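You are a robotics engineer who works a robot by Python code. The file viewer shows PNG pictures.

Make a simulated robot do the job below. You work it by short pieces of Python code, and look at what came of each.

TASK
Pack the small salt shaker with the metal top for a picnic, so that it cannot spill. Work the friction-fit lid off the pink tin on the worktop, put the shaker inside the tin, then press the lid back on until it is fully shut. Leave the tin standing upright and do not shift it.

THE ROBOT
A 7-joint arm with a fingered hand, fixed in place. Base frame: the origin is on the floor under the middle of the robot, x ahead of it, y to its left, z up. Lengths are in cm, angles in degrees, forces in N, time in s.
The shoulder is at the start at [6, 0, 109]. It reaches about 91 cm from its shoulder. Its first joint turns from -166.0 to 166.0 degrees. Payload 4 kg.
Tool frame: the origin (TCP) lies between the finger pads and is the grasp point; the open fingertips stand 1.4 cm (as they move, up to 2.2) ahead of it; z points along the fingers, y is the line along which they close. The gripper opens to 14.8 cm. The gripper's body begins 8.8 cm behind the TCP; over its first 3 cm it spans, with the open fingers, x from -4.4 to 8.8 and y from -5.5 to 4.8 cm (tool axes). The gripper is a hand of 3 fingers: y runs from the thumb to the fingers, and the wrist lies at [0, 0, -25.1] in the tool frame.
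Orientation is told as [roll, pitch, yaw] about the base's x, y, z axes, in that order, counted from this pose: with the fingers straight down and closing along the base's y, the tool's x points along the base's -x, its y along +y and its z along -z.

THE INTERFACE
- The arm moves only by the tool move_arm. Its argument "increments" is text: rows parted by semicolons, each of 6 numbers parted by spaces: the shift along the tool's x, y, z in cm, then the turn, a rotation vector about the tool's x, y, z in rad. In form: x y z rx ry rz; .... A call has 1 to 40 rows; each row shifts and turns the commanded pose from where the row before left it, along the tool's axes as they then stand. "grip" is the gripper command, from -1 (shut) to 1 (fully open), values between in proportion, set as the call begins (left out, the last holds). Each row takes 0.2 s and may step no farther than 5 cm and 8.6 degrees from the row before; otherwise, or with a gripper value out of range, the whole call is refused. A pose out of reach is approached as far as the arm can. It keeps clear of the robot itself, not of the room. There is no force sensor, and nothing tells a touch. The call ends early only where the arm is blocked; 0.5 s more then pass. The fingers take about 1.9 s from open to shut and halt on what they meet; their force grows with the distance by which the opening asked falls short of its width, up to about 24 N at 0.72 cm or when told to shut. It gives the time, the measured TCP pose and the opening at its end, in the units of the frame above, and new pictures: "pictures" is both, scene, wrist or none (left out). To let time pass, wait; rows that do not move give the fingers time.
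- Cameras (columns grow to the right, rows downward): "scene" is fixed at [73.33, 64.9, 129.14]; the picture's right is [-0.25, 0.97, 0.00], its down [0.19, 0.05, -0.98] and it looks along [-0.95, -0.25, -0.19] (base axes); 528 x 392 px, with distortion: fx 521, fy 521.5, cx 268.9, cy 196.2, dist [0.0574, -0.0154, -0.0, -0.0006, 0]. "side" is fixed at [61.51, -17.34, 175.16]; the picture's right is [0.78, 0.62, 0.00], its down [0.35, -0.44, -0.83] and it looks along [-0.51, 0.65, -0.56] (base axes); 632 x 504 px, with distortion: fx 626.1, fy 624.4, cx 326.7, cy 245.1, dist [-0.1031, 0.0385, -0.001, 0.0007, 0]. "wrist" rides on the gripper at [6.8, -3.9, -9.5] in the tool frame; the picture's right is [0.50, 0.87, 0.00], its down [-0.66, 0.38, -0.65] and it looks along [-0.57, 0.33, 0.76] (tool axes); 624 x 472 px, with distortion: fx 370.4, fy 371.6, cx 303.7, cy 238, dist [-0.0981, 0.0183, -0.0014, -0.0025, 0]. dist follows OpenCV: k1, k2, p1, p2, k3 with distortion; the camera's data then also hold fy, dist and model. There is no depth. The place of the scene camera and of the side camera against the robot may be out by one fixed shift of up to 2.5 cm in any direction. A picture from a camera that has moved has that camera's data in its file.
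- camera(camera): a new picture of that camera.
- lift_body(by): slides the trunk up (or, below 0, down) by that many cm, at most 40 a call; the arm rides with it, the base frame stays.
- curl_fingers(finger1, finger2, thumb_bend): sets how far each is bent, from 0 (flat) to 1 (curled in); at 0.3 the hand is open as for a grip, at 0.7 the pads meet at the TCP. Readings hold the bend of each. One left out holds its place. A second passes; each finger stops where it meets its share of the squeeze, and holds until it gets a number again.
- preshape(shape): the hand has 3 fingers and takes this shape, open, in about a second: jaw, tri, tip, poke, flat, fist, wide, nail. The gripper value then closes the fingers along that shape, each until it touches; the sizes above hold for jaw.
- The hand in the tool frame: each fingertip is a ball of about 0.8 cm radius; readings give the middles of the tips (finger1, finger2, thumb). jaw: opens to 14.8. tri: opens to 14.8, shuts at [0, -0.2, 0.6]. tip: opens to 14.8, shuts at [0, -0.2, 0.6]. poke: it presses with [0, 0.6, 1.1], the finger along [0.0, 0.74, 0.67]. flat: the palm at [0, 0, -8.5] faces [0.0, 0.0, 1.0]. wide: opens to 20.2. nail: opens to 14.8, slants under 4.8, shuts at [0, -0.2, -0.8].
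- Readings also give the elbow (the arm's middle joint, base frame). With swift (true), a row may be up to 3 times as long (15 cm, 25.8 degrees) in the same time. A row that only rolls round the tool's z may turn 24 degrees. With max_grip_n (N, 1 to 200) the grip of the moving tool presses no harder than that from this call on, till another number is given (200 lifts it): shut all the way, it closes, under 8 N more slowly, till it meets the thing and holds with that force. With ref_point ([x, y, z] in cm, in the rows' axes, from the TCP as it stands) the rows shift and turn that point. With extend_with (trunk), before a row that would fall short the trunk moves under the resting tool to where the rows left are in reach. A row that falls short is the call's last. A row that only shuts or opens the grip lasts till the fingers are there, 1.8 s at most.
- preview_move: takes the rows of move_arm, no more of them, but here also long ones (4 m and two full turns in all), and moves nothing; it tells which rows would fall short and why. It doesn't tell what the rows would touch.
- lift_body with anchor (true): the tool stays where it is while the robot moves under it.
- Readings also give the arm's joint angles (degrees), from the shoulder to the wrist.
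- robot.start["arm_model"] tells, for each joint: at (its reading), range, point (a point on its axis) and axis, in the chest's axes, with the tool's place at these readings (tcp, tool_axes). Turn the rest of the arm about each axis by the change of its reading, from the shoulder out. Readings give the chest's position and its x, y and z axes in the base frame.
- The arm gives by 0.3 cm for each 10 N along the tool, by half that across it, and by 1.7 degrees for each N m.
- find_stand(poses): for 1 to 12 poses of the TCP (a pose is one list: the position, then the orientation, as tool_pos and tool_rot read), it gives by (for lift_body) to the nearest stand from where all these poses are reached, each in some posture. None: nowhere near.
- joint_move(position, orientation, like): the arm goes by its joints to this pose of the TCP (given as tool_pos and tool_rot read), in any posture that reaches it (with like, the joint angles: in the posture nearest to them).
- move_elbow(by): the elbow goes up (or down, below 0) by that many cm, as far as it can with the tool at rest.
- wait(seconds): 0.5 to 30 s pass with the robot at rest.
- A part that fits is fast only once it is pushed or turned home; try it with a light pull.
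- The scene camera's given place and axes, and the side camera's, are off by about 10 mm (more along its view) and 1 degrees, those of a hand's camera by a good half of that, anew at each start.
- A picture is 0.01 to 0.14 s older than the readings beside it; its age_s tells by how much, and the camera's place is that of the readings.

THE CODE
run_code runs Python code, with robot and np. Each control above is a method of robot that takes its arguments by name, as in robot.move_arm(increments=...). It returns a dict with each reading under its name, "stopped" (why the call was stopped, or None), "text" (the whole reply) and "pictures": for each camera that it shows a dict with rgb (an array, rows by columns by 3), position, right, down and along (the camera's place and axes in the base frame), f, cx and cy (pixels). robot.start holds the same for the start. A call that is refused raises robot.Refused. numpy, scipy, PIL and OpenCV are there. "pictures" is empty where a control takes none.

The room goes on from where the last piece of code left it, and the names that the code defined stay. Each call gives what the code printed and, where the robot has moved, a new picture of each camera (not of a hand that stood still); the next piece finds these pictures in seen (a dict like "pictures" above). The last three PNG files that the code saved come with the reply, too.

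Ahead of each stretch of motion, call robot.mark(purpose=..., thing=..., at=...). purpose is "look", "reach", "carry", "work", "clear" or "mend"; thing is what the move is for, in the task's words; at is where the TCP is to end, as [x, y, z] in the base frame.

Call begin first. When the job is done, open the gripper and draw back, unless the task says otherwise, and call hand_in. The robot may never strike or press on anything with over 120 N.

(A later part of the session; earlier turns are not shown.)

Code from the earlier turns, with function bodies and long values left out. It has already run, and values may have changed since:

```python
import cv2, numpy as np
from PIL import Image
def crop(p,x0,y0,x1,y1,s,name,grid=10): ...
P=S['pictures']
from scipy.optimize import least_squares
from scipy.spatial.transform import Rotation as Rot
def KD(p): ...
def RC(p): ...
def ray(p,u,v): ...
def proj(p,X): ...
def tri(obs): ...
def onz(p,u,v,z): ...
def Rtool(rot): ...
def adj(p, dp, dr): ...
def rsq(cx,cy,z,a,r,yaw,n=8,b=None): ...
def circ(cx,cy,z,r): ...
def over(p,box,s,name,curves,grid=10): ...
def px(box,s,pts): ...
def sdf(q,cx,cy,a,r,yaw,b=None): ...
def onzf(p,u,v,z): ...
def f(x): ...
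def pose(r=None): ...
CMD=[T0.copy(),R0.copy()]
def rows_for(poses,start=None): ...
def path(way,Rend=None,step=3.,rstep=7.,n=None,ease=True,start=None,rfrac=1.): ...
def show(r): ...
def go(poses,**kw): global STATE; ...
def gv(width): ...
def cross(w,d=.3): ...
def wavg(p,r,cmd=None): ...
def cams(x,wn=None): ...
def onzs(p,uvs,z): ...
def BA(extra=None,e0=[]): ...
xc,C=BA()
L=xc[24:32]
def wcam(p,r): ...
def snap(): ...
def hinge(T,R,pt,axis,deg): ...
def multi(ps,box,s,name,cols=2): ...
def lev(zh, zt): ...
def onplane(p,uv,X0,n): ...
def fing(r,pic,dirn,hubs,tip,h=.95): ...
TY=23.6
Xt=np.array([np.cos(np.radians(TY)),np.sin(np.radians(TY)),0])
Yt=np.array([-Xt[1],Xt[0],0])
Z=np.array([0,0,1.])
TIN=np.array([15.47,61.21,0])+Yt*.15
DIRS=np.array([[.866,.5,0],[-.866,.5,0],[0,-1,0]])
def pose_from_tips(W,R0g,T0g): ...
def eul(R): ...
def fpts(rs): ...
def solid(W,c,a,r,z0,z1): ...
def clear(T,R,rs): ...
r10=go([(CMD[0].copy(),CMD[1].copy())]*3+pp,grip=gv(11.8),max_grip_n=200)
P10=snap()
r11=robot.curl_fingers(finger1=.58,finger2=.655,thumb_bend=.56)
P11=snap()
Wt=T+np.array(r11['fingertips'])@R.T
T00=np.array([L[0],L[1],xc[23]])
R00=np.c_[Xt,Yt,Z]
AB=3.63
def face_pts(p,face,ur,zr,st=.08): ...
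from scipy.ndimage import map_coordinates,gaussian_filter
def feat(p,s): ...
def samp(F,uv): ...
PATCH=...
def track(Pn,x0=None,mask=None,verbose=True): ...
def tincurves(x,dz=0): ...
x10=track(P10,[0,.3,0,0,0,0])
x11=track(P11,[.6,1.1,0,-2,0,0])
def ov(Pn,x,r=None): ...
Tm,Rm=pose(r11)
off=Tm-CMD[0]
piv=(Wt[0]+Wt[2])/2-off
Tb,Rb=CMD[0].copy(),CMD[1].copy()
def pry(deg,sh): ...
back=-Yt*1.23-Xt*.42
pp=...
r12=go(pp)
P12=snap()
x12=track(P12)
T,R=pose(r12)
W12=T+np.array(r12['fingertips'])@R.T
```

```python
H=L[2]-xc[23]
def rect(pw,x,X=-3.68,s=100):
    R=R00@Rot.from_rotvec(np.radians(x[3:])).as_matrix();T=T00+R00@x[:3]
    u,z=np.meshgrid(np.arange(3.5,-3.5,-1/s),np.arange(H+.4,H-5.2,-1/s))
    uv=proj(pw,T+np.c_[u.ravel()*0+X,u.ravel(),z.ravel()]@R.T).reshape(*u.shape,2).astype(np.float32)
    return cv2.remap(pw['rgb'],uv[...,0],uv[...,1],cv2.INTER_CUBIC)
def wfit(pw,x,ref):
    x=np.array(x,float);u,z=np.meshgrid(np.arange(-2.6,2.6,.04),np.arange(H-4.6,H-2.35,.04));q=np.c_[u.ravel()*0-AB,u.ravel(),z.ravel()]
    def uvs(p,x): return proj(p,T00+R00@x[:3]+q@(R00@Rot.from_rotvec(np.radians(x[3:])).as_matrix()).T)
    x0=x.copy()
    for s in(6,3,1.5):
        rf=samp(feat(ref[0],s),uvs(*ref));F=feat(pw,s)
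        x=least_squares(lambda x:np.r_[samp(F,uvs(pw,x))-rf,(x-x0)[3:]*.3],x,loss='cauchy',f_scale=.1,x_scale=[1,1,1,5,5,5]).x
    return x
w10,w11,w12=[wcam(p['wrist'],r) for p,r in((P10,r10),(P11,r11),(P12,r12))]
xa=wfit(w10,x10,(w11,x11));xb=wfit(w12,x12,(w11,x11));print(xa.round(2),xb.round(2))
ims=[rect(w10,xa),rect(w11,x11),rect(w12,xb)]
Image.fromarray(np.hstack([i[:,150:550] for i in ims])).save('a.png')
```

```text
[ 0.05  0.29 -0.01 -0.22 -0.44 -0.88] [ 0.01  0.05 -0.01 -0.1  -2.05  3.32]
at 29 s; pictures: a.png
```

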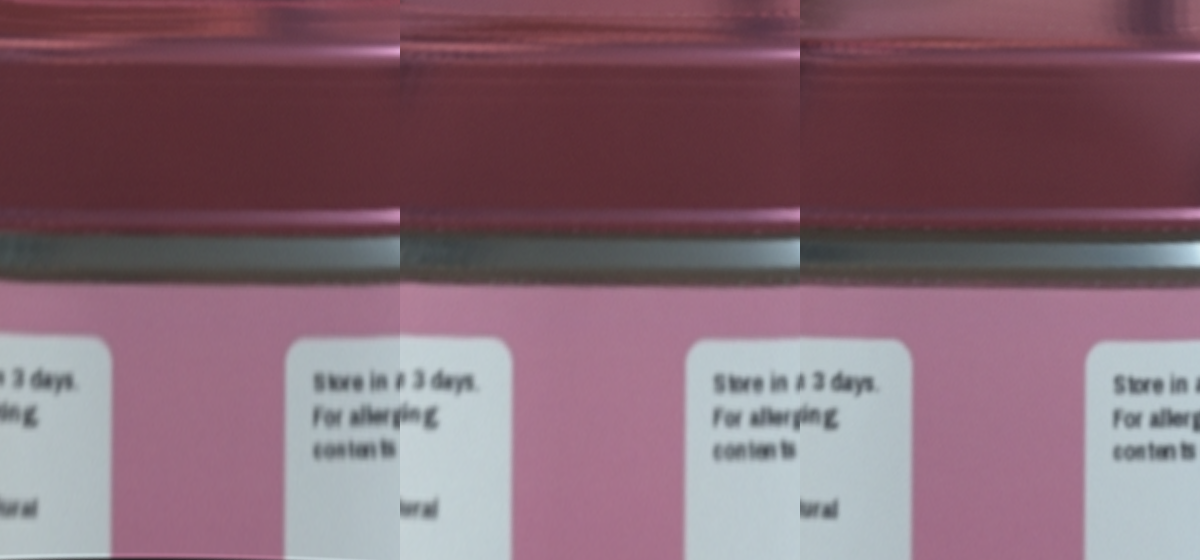

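```python
f=lambda o:[(float(a),float(b)) for a,b in o]
print('thumb P11 scene',f(fing(r11,C['sc0'],[0,-1,0],px((290,220),6,[(130,462),(235,620)]),(335.3,340))))
print('thumb P11 side',f(fing(r11,C['sd0'],[0,-1,0],px((350,230),9,[(285,581),(377,641)]),(392.5,306))))
print('thumb P10 scene',f(fing(r10,C['sc0'],[0,-1,0],px((290,260),5,[(64,163),(85,318)]),(309.7,340.3))))
print('f2 P11 side',f(fing(r11,C['sd0'],[-.866,.5,0],px((395,262),16,[(510,177),(521,399)]),(425.3,291))))
print('f2 P12 side',f(fing(r12,C['sd0'],[-.866,.5,0],px((395,262),16,[(350,204),(414,425)]),(420.5,293))))
print('f1 P11 scene',f(fing(r11,C['sc0'],[.866,.5,0],px((290,220),6,[(731,363),(768,547)]),(412,326))))
print('f1 P10 scene',f(fing(r10,C['sc0'],[.866,.5,0],px((290,260),5,[(602,97),(634,243)]),(412,326.5))))
crop(P12['scene'],280,220,450,392,6,'a.png')
```

```text
thumb P11 scene [(5.84, -4.75), (4.23, -1.79), (4.02, 0.19)]
thumb P11 side [(5.97, -4.9), (4.46, -1.99), (3.97, 0.04)]
thumb P10 scene [(6.83, -5.31), (6.79, -1.92), (7.0, 0.08)]
f2 P11 side [(5.31, -4.6), (4.58, -1.44), (3.64, 0.36)]
f2 P12 side [(5.49, -4.72), (4.84, -1.56), (3.92, 0.26)]
f1 P11 scene [(6.99, -5.17), (7.25, -1.66), (7.05, 0.03)]
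f1 P10 scene [(6.72, -5.29), (7.05, -1.95), (6.98, 0.11)]
at 29 s; pictures: a.png
```

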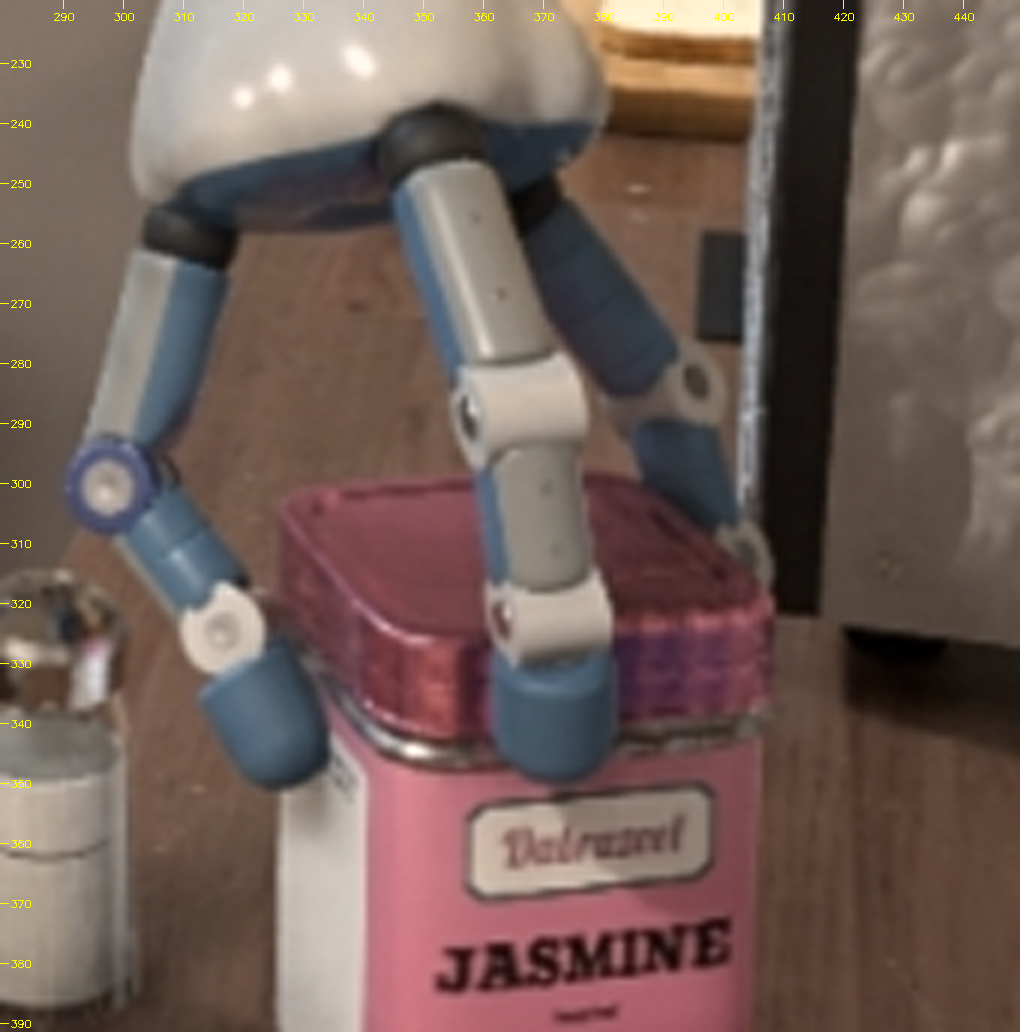

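```python
def settin(x):
    global TIN,TY,Xn,Yn
    TIN=T00+R00@np.r_[x[:2],0];TIN[2]=0;TY=23.6+x[5];Xn=np.array([np.cos(np.radians(TY)),np.sin(np.radians(TY)),0]);Yn=np.array([-Xn[1],Xn[0],0])
settin([.03,.17,0,0,0,3.])
W=np.array([TIN+Xn*-.6+Yn*4.35+Z*98.45,TIN+Xn*4.5-Yn*.3+Z*100.85,TIN+Xn*-.35-Yn*4.35+Z*98.6])
TR,RR,rs=pose_from_tips(W,CMD[1],CMD[0]);print(TR,eul(RR),rs,clear(TR,RR,rs))
off=np.array([.2,.05,.1])
pp=path([TR-off],RR,n=5)
for T,R in pp: print(T.round(1),clear(T+off,R,[6.4,6.4,6.4]).min(1))
print(clear(pose(r12)[0],pose(r12)[1],[6.4,6.4,6.4]).min(1))
robot.mark(purpose='mend',thing='pink tin and its lid',at=TR.round(1).tolist())
r13=go([(CMD[0]+[0,0,.1],CMD[1].copy())]*3+pp,grip=gv(11.2))
P13=snap();x13=track(P13);ov(P13,x13,r13)
```

```text
[ 16.94582151  61.81905209 100.11368597] [ 13.06587993 -21.54886197  -6.15565805] [5.34507447 2.98150422 4.69963282] [[ 0.53 -0.08 10.37]
 [-0.02  0.07 10.53]
 [ 0.29 -0.08  2.53]]
[ 16.8  60.8 100.5] [0.09 2.45 1.17]
[ 16.8  61.  100.4] [0.29 2.53 1.35]
[ 16.8  61.3 100.2] [0.52 2.64 1.57]
[ 16.8  61.6 100.1] [0.72 2.74 1.5 ]
[ 16.7  61.8 100. ] [0.84 2.8  1.39]
[-0.13  2.37  1.1 ]
{'stopped': None, 'time': 30.7, 'tool_pos': [16.93, 61.72, 100.21], 'tool_rot': [13.5, -21.5, -6.4], 'gripper_width': 12.27, 'bend': [0.34, 0.39, 0.38], 'fingertips': [[6.53, 3.73, 0.59], [-5.64, 3.26, 0.57], [-0.04, -6.39, 0.61]], 'joint angles': [-102.8, 49.0, -24.9, 73.0, -4.5, 48.1, 4.3], 'elbow': [1.4, 27.1, 134.96]}
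tin base shift (Xt,Yt,z) [-0.1   0.29 -0.05] rot [ 0.3 -0.4  3.1]
at 31 s; pictures: scene, wrist, side, a.png, b.png, c.png
```

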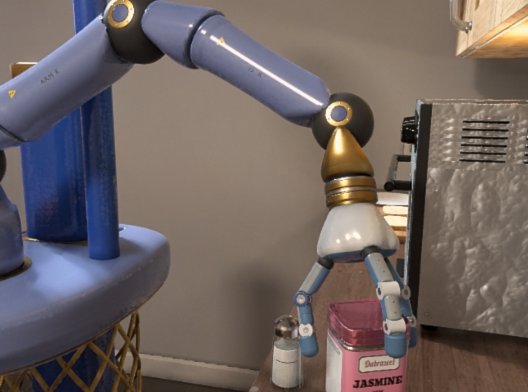

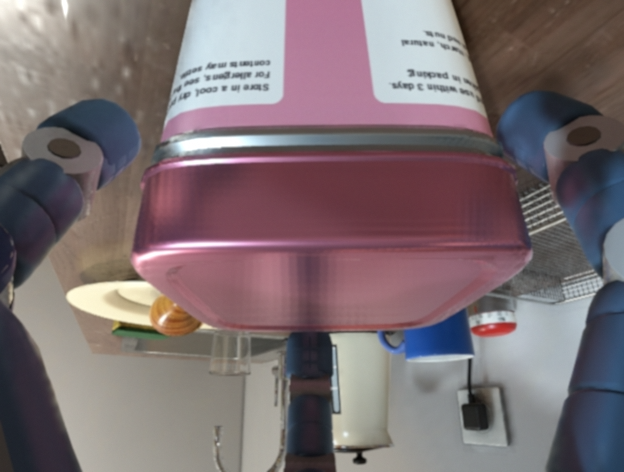

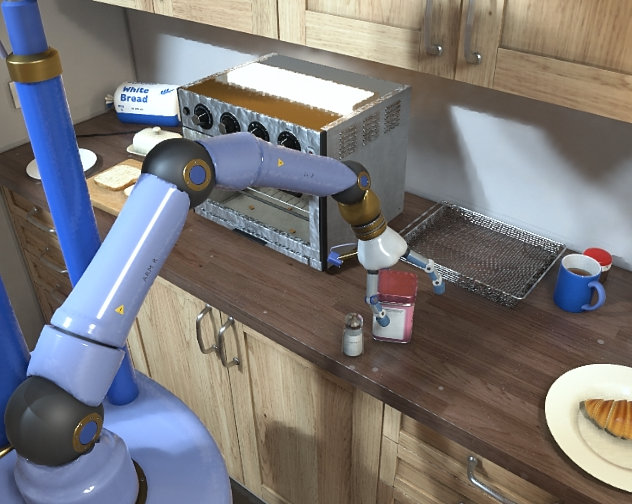

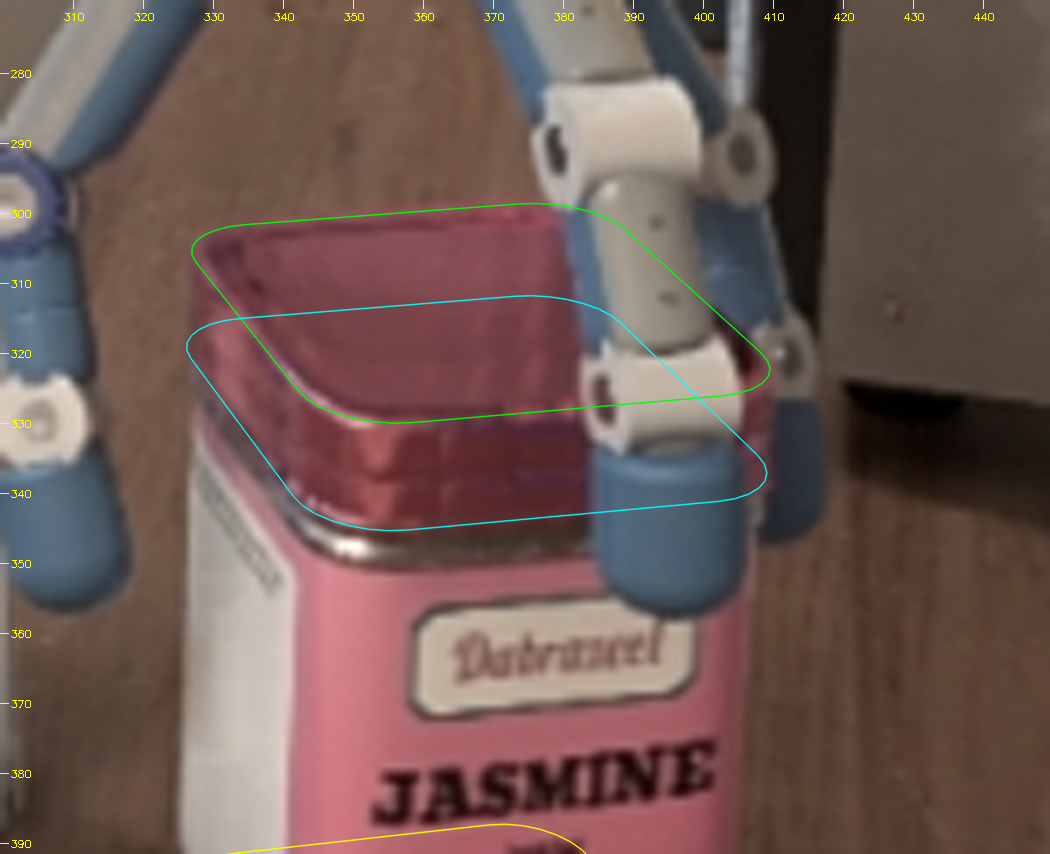

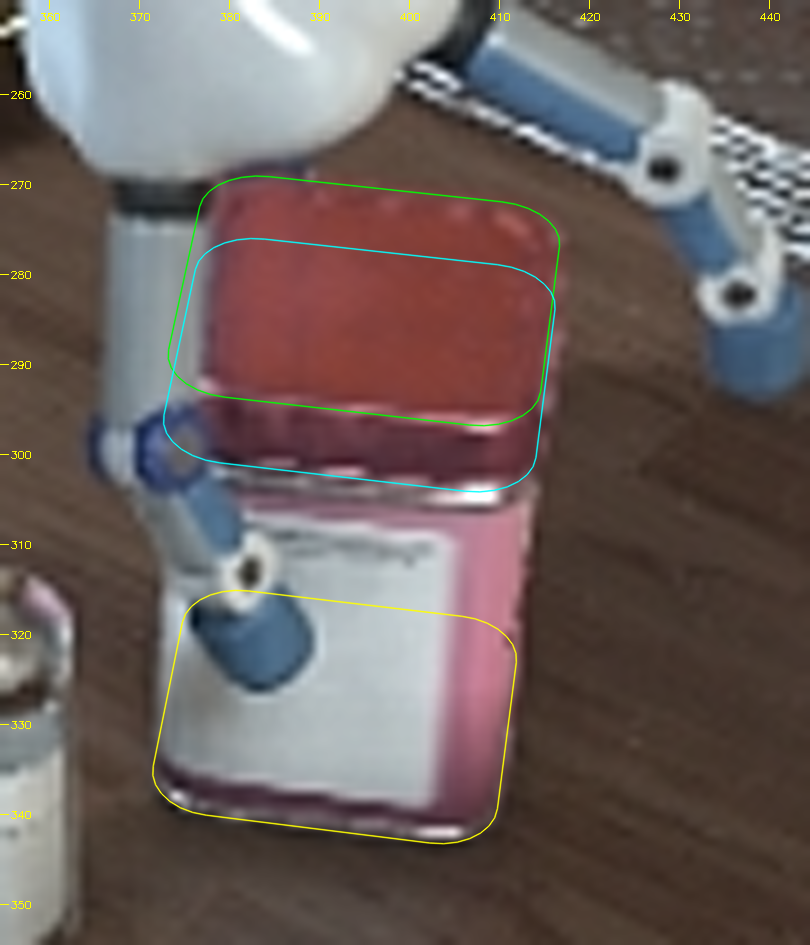

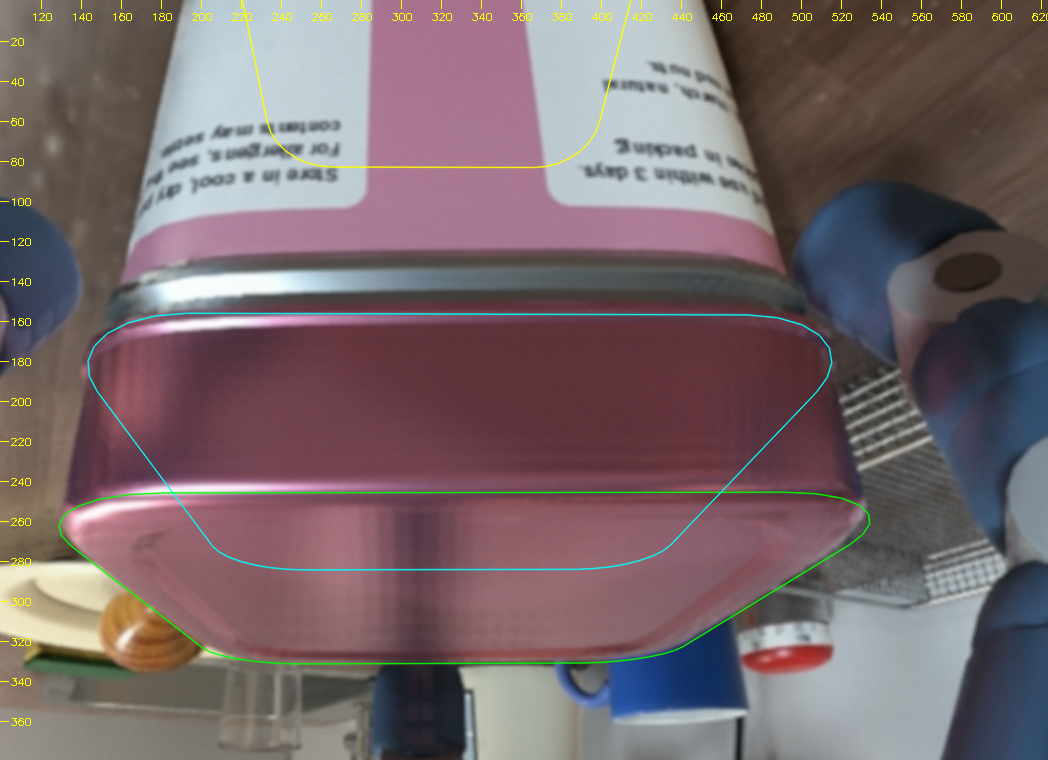

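```python
settin([-.05,.25,0,0,0,3.1])
T,R=pose(r13)
def tinc(Wp): Wp=np.atleast_2d(Wp);return np.c_[(Wp-TIN)@Xn,(Wp-TIN)@Yn,Wp[:,2]].round(2)
from scipy.optimize import brentq
rt=brentq(lambda r:(T+R@(DIRS[2]*r+[0,0,.6])-TIN)@Yn+4.35,1,8)
r1_=brentq(lambda r:(T+R@(DIRS[0]*r+[0,0,.6])-TIN)@Yn-4.35,1,8)
r2_=brentq(lambda r:(T+R@(DIRS[1]*r+[0,0,.8])-TIN)@Xn-4.8,1,8)
print(rt,r1_,r2_,tinc([T+R@(DIRS[i]*r+[0,0,.6]) for i,r in enumerate((r1_,r2_,rt))]))
b=lambda r:.3+(8.2-r)/18.3
print(b(rt-.6),b(r2_+.6))
robot.mark(purpose='reach',thing='pink tin and its lid',at=TR.round(1).tolist())
r14=robot.curl_fingers(finger1=.6,finger2=float(b(r2_+.5)),thumb_bend=float(b(rt-.6)));STATE=r14;show(r14)
P14=snap();x14=track(P14,x13);ov(P14,x14,r14)
settin(x14);T,R=pose(r14);W14=T+np.array(r14['fingertips'])@R.T;print(tinc(W14))
```

```text
4.522733251896241 5.518297391530945 3.1939992345879205 [[ -0.63   4.35  98.52]
 [  4.71  -0.48 101.03]
 [ -0.25  -4.35  98.68]]
0.533730423393648 0.540765069148201
{'stopped': None, 'time': 32.4, 'tool_pos': [17.05, 61.87, 100.12], 'tool_rot': [13.5, -21.5, -6.3], 'gripper_width': 6.86, 'bend': [0.43, 0.54, 0.55], 'fingertips': [[4.65, 3.46, 0.68], [-3.3, 1.89, 0.58], [-0.05, -3.45, 0.47]], 'joint angles': [-102.9, 49.1, -24.9, 73.0, -4.6, 48.0, 4.4], 'elbow': [1.4, 27.1, 134.96]}
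tin base shift (Xt,Yt,z) [1.73 2.11 0.28] rot [14.5 -7.  -5.6]
[[ -2.36   2.88  98.55]
 [  3.84  -1.62 101.22]
 [ -0.68  -5.3   98.96]]
at 33 s; pictures: scene, wrist, side, a.png, b.png, c.png
```

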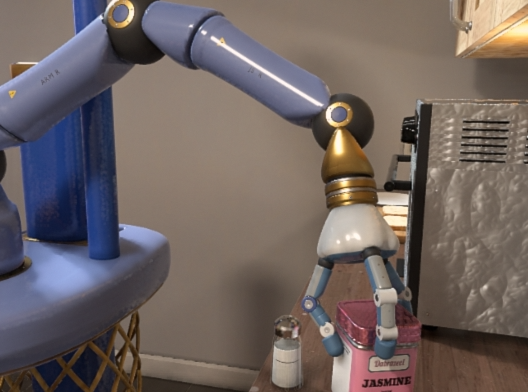

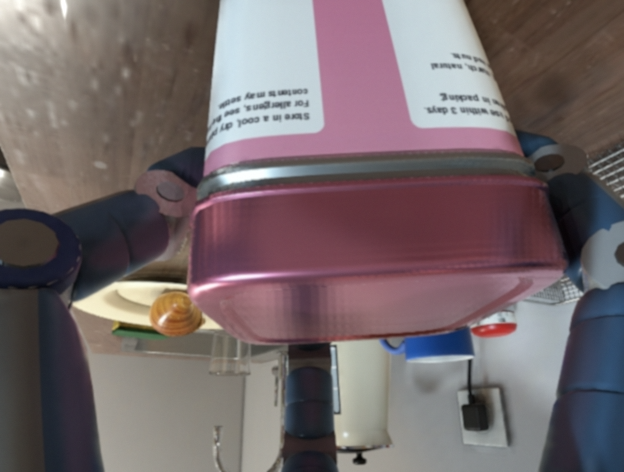

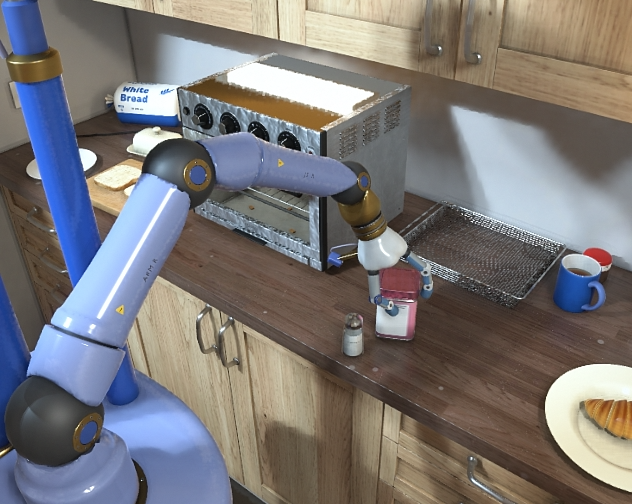

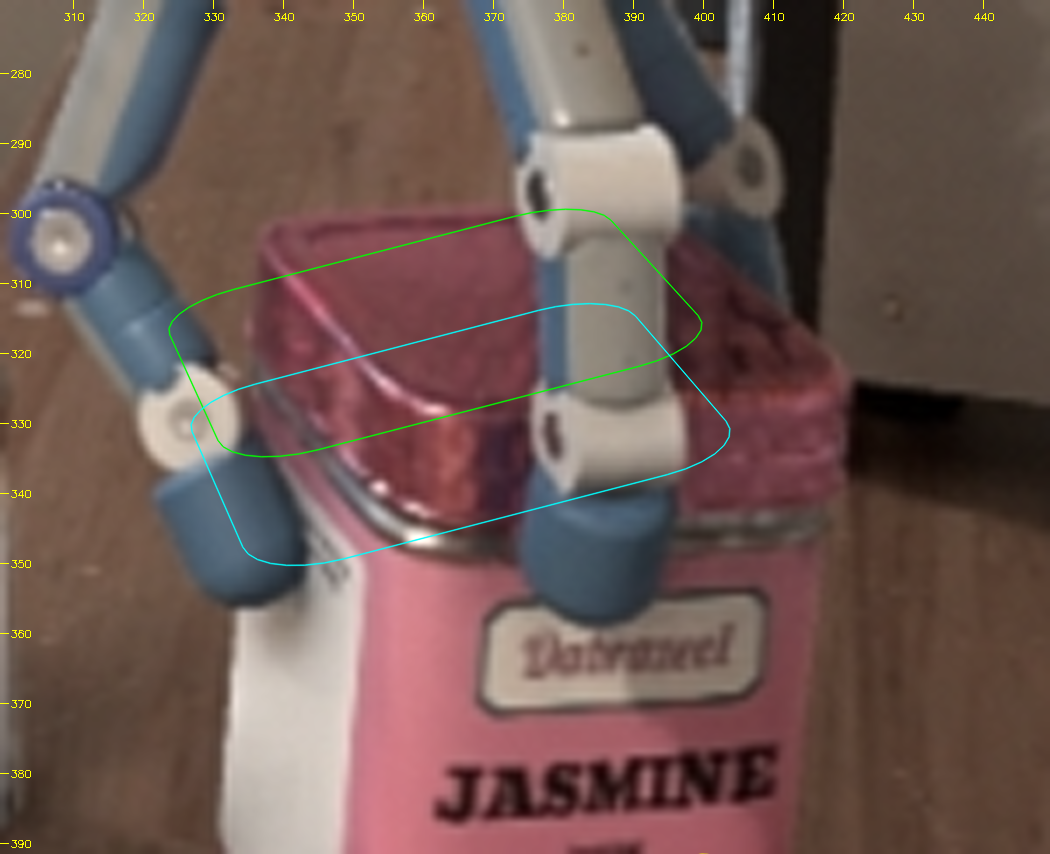

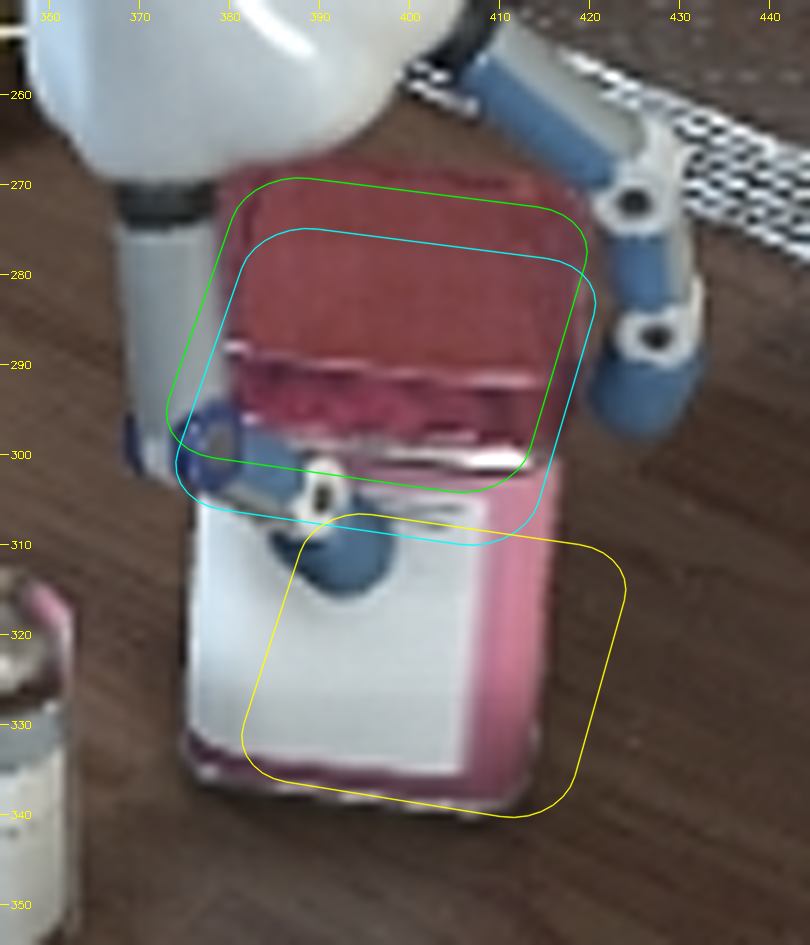

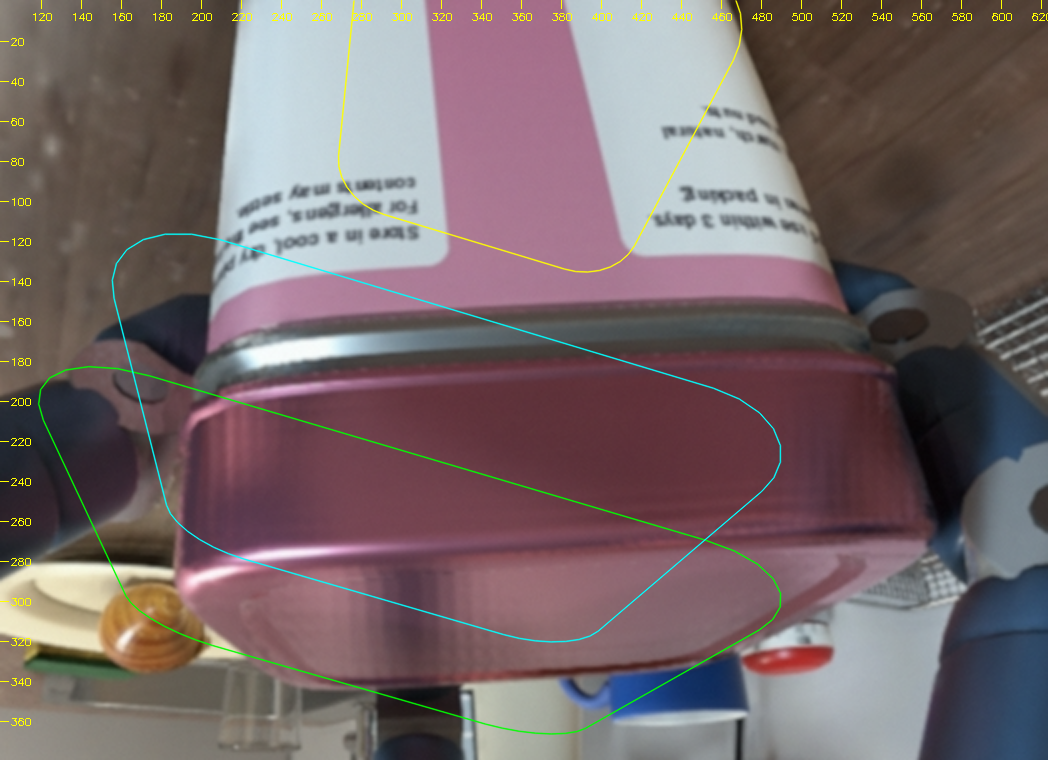

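```python
x14=track(P14,[.5,.9,.2,-2,0,5]);ov(P14,x14,r14)
def tinp(Wp,x):
    R=R00@Rot.from_rotvec(np.radians(x[3:])).as_matrix();T=T00+R00@x[:3];return ((np.atleast_2d(Wp)-T)@R+[0,0,T00[2]]).round(2)
print(tinp(W14,x14));print(tinp(W12,x12));print(tinp(Wt,x11))
print(tinp(tri([(C['sc0'],384.5,349),(C['sd0'],426,292.3)])[0],x14))
```

```text
tin base shift (Xt,Yt,z) [1.73 2.11 0.28] rot [14.5 -7.  -5.6]
[[ -1.64   4.56  97.52]
 [  4.87   0.81 100.55]
 [  0.19  -3.27  99.82]]
[[-2.8000e-01  4.1300e+00  9.9490e+01]
 [ 4.8000e+00 -1.4300e+00  1.0131e+02]
 [ 4.0000e-02 -4.2200e+00  9.9170e+01]]
[[-4.2000e-01  4.3800e+00  9.9930e+01]
 [ 4.8200e+00 -1.1400e+00  1.0126e+02]
 [-4.0000e-02 -4.1700e+00  9.9400e+01]]
[[  5.09   0.95 100.94]]
at 33 s; pictures: a.png, b.png, c.png
```

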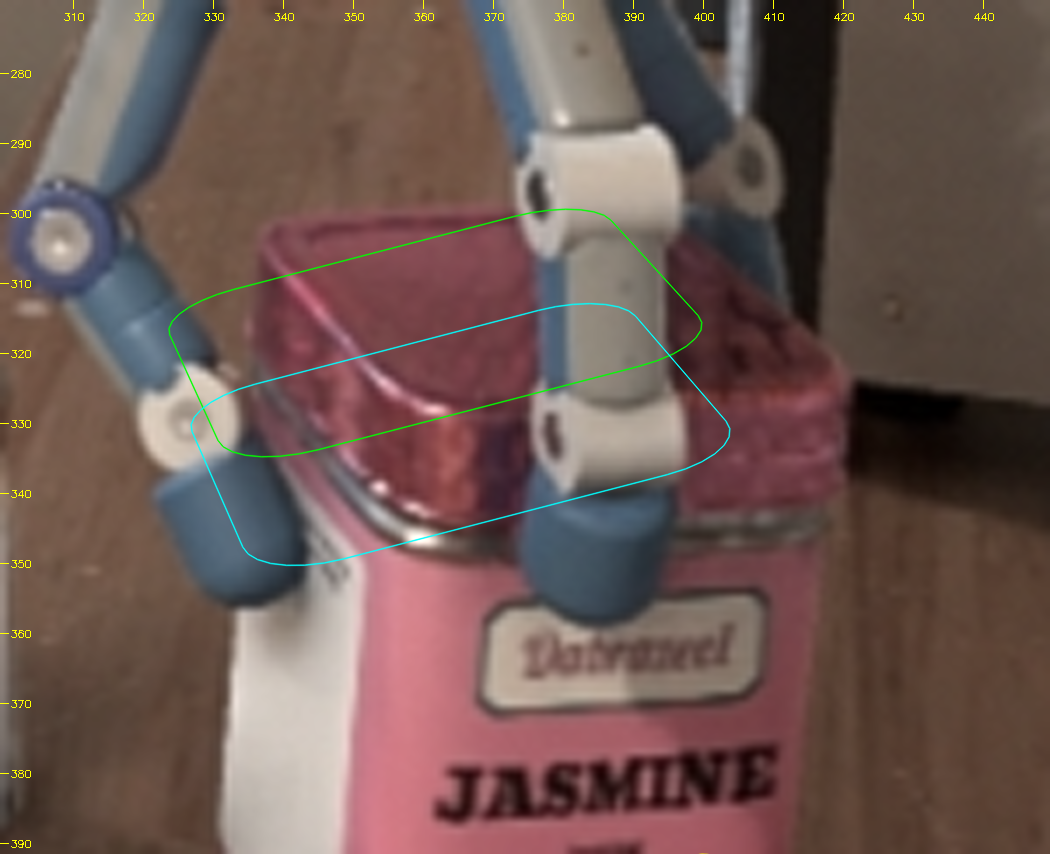

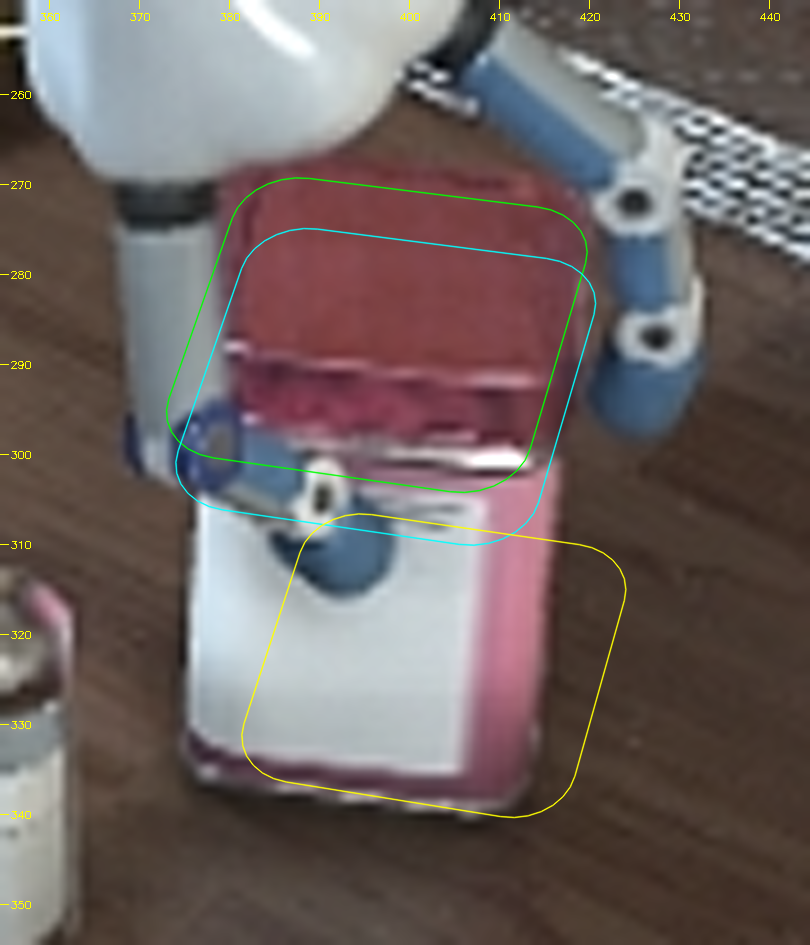

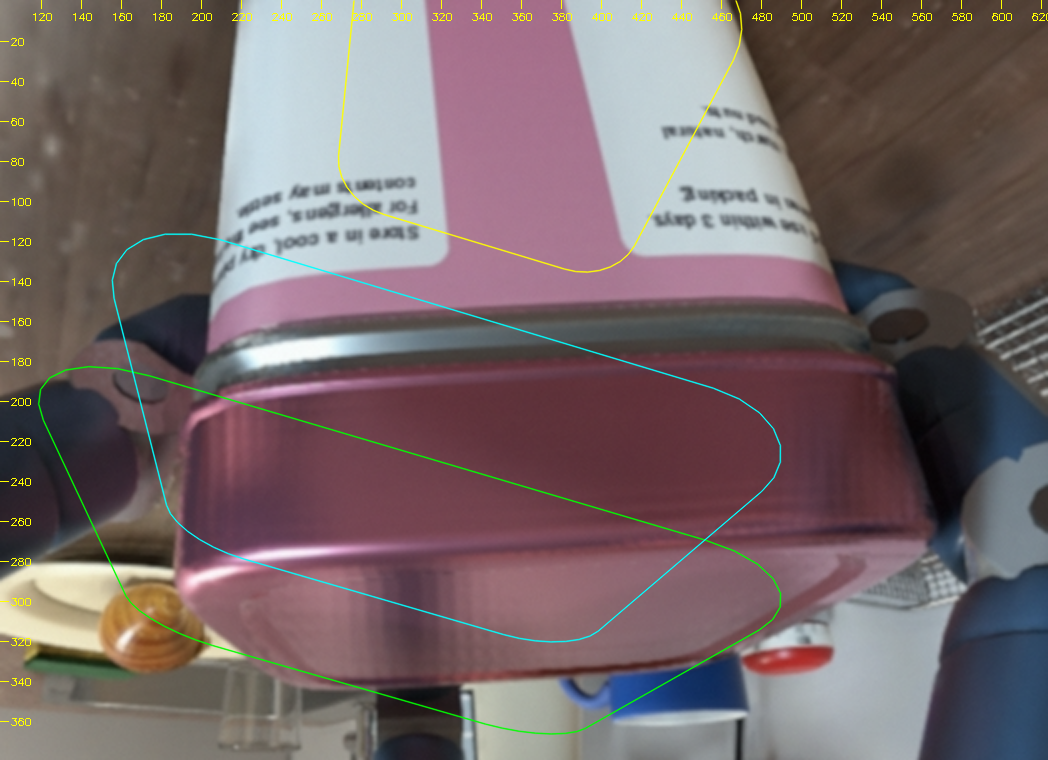

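```python
def track(Pn,x0=None,verbose=True,scales=(1.8,1.2,.9),tries=6):
    x0=np.zeros(6) if x0 is None else np.array(x0,float);rng=np.random.default_rng(0);best=None
    FS={s:({k:feat(Pn[k],s) for k in('scene','side')},[samp(feat(P[k],s),proj(C[n],T00+q[::3]@R00.T)) for k,n,q in PATCH]) for s in scales}
    for t in range(tries):
        x=x0+(t>0)*rng.normal(size=6)*[.2,.2,.1,1,1,1]
        for s in scales:
            Fs,refs=FS[s]
            def f(x):
                R=R00@Rot.from_rotvec(np.radians(x[3:])).as_matrix();T=T00+R00@x[:3]
                return np.r_[np.concatenate([samp(Fs[k],proj(C[n],T+q[::3]@R.T))-rf for (k,n,q),rf in zip(PATCH,refs)]),(x-x0)[3:]*.02]
            so=least_squares(f,x,loss='cauchy',f_scale=.06,x_scale=[1,1,1,5,5,5],max_nfev=40);x=so.x
        if best is None or so.cost<best[0]: best=(so.cost,x)
    x=best[1]
    if verbose: print('tin base shift (Xt,Yt,z)',x[:3].round(2),'rot',x[3:].round(1),round(best[0],2))
    return x
np.set_printoptions(suppress=True)
x14=track(P14,[.5,.9,.2,-2,0,5]);ov(P14,x14,r14)
print(tinp(W14,x14))
print(tinp(tri([(C['sc0'],384.5,349),(C['sd0'],426,292.3)])[0],x14))
```

```text
tin base shift (Xt,Yt,z) [0.36 0.71 0.16] rot [-2.7 -0.4  4.8] 7.11
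[[ -0.28   4.2   98.6 ]
 [  5.02  -1.46 100.97]
 [ -0.11  -4.16  98.62]]
[[  5.2   -1.47 101.41]]
at 33 s; pictures: a.png, b.png, c.png
```

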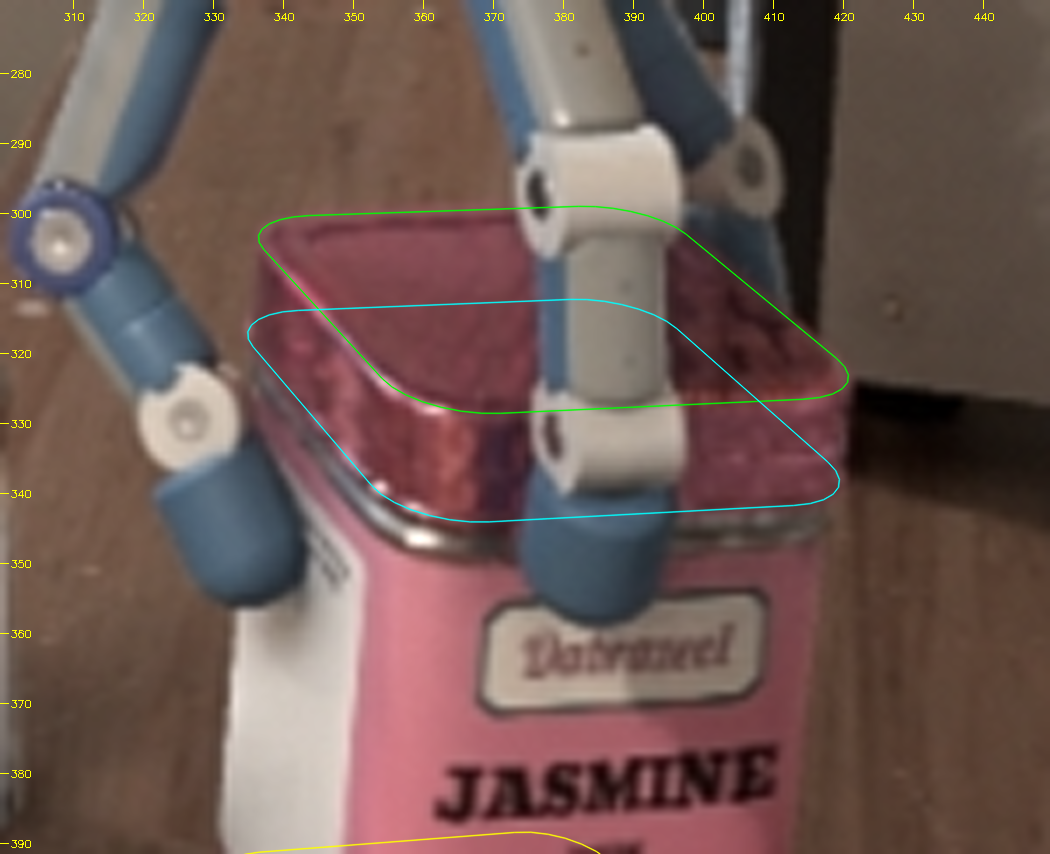

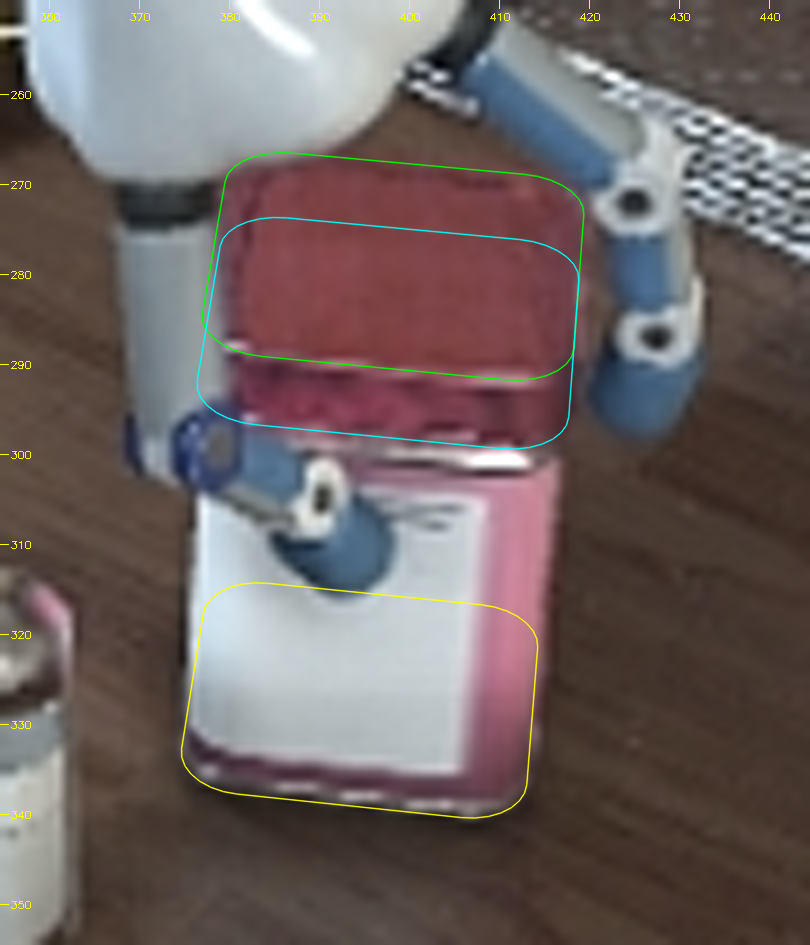

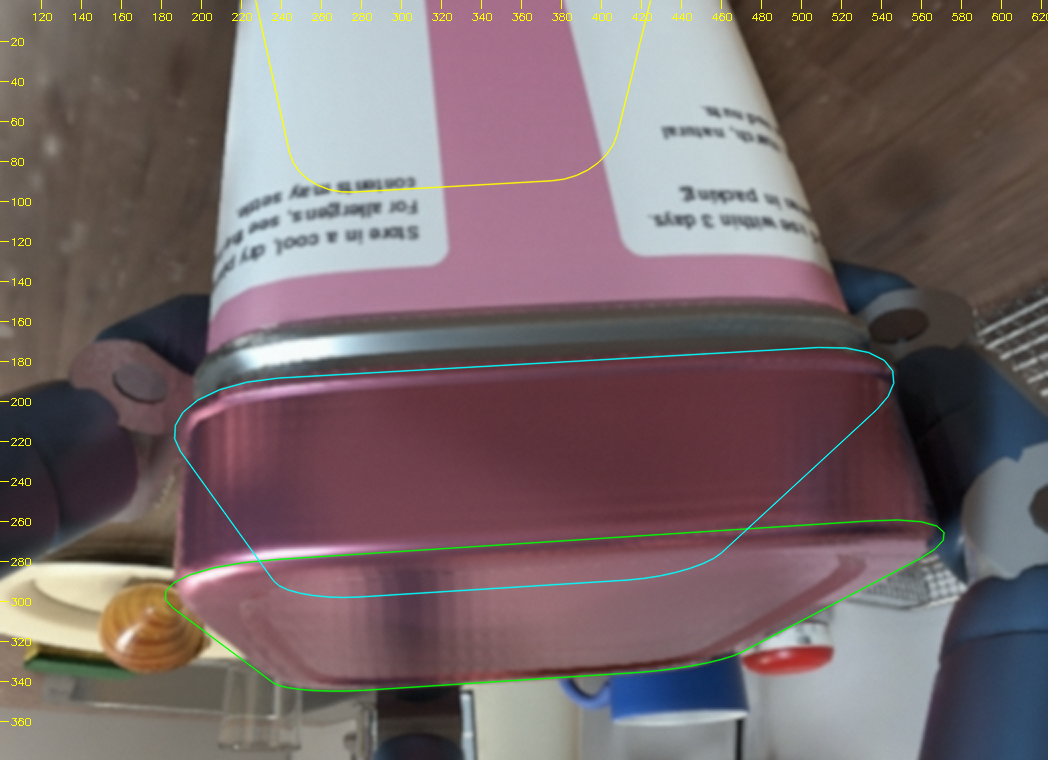

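```python
robot.mark(purpose='work',thing='lid of the pink tin',at=CMD[0].round(1).tolist())
r15=robot.curl_fingers(finger2=.6);STATE=r15;show(r15)
P15=snap();x15=track(P15,x14)
T,R=pose(r15);W15=T+np.array(r15['fingertips'])@R.T;print(tinp(W15,x15))
def tinT(x): return T00+R00@np.array(x[:3]),R00@Rot.from_rotvec(np.radians(x[3:])).as_matrix()
def carry(xa,xb,T,R):
    Ta,Ra=tinT(xa);Tb_,Rb_=tinT(xb);Q=Rb_@Ra.T;return Tb_+Q@(T-Ta),Q@R
def prypath(x,Wt_,seq,xg=np.zeros(6)):
    Tb,Rb=CMD[0].copy(),CMD[1].copy();off=pose()[0]-Tb;pv=(Wt_[0]+Wt_[2])/2-off;out=[]
    for f,z,d in seq:
        xi=x+(xg-x)*f;T,R=carry(x,xi,Tb,Rb);p,_=carry(x,xi,pv,Rb)
        Q=Rot.from_rotvec(-Yt*np.radians(d)).as_matrix();out.append((p+Q@(T-p)-Z*z,Q@R))
    return out
pp=prypath(x15,W15,[(.3,-.05,0),(.7,-.08,0),(1,0,0),(1,.25,.5),(1,.42,1.5),(1,.5,3),(1,.5,4.5),(1,.5,6),(1,.5,7.5),(1,.5,9)])
print(robot.preview_move(increments=rows_for(pp))['text'])
for T,R in pp[::3]:print(T+R@[6.8,-3.9,-9.5],clear(T,R,[5.8,3.3,3.5])[:,2])
ov(P15,x15,r15)
```

```text
{'stopped': None, 'time': 33.4, 'tool_pos': [17.04, 61.89, 100.17], 'tool_rot': [13.5, -21.4, -6.2], 'gripper_width': 6.97, 'bend': [0.48, 0.58, 0.48], 'fingertips': [[3.97, 2.54, 0.7], [-2.56, 1.56, 0.74], [0.04, -4.9, 0.64]], 'joint angles': [-102.7, 49.1, -24.8, 72.8, -4.5, 48.2, 4.3], 'elbow': [1.37, 27.39, 134.88]}
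tin base shift (Xt,Yt,z) [ 1.16  0.51 -0.34] rot [  2.  -10.3  -9.3] 6.65
[[ -0.55   3.71  99.02]
 [  5.21   0.75 100.31]
 [  0.9   -4.58  99.04]]
every row is in reach
fingertips at the last pose, as now bent (base frame): [[13.4, 64.3, 98.4], [19.7, 63.8, 100.6], [18.1, 57.3, 98.7]]
[  7.41494488  56.59813501 106.03184695] [10.33 10.85  3.36]
[  8.95070993  56.18871353 107.07470919] [ 9.83 11.3   4.31]
[  8.4317966   55.96200587 106.25848309] [ 9.78 11.21  3.92]
[  7.89291259  55.72657324 105.57605567] [ 9.69 11.09  3.61]
at 33 s; pictures: scene, wrist, side, a.png, b.png, c.png
```

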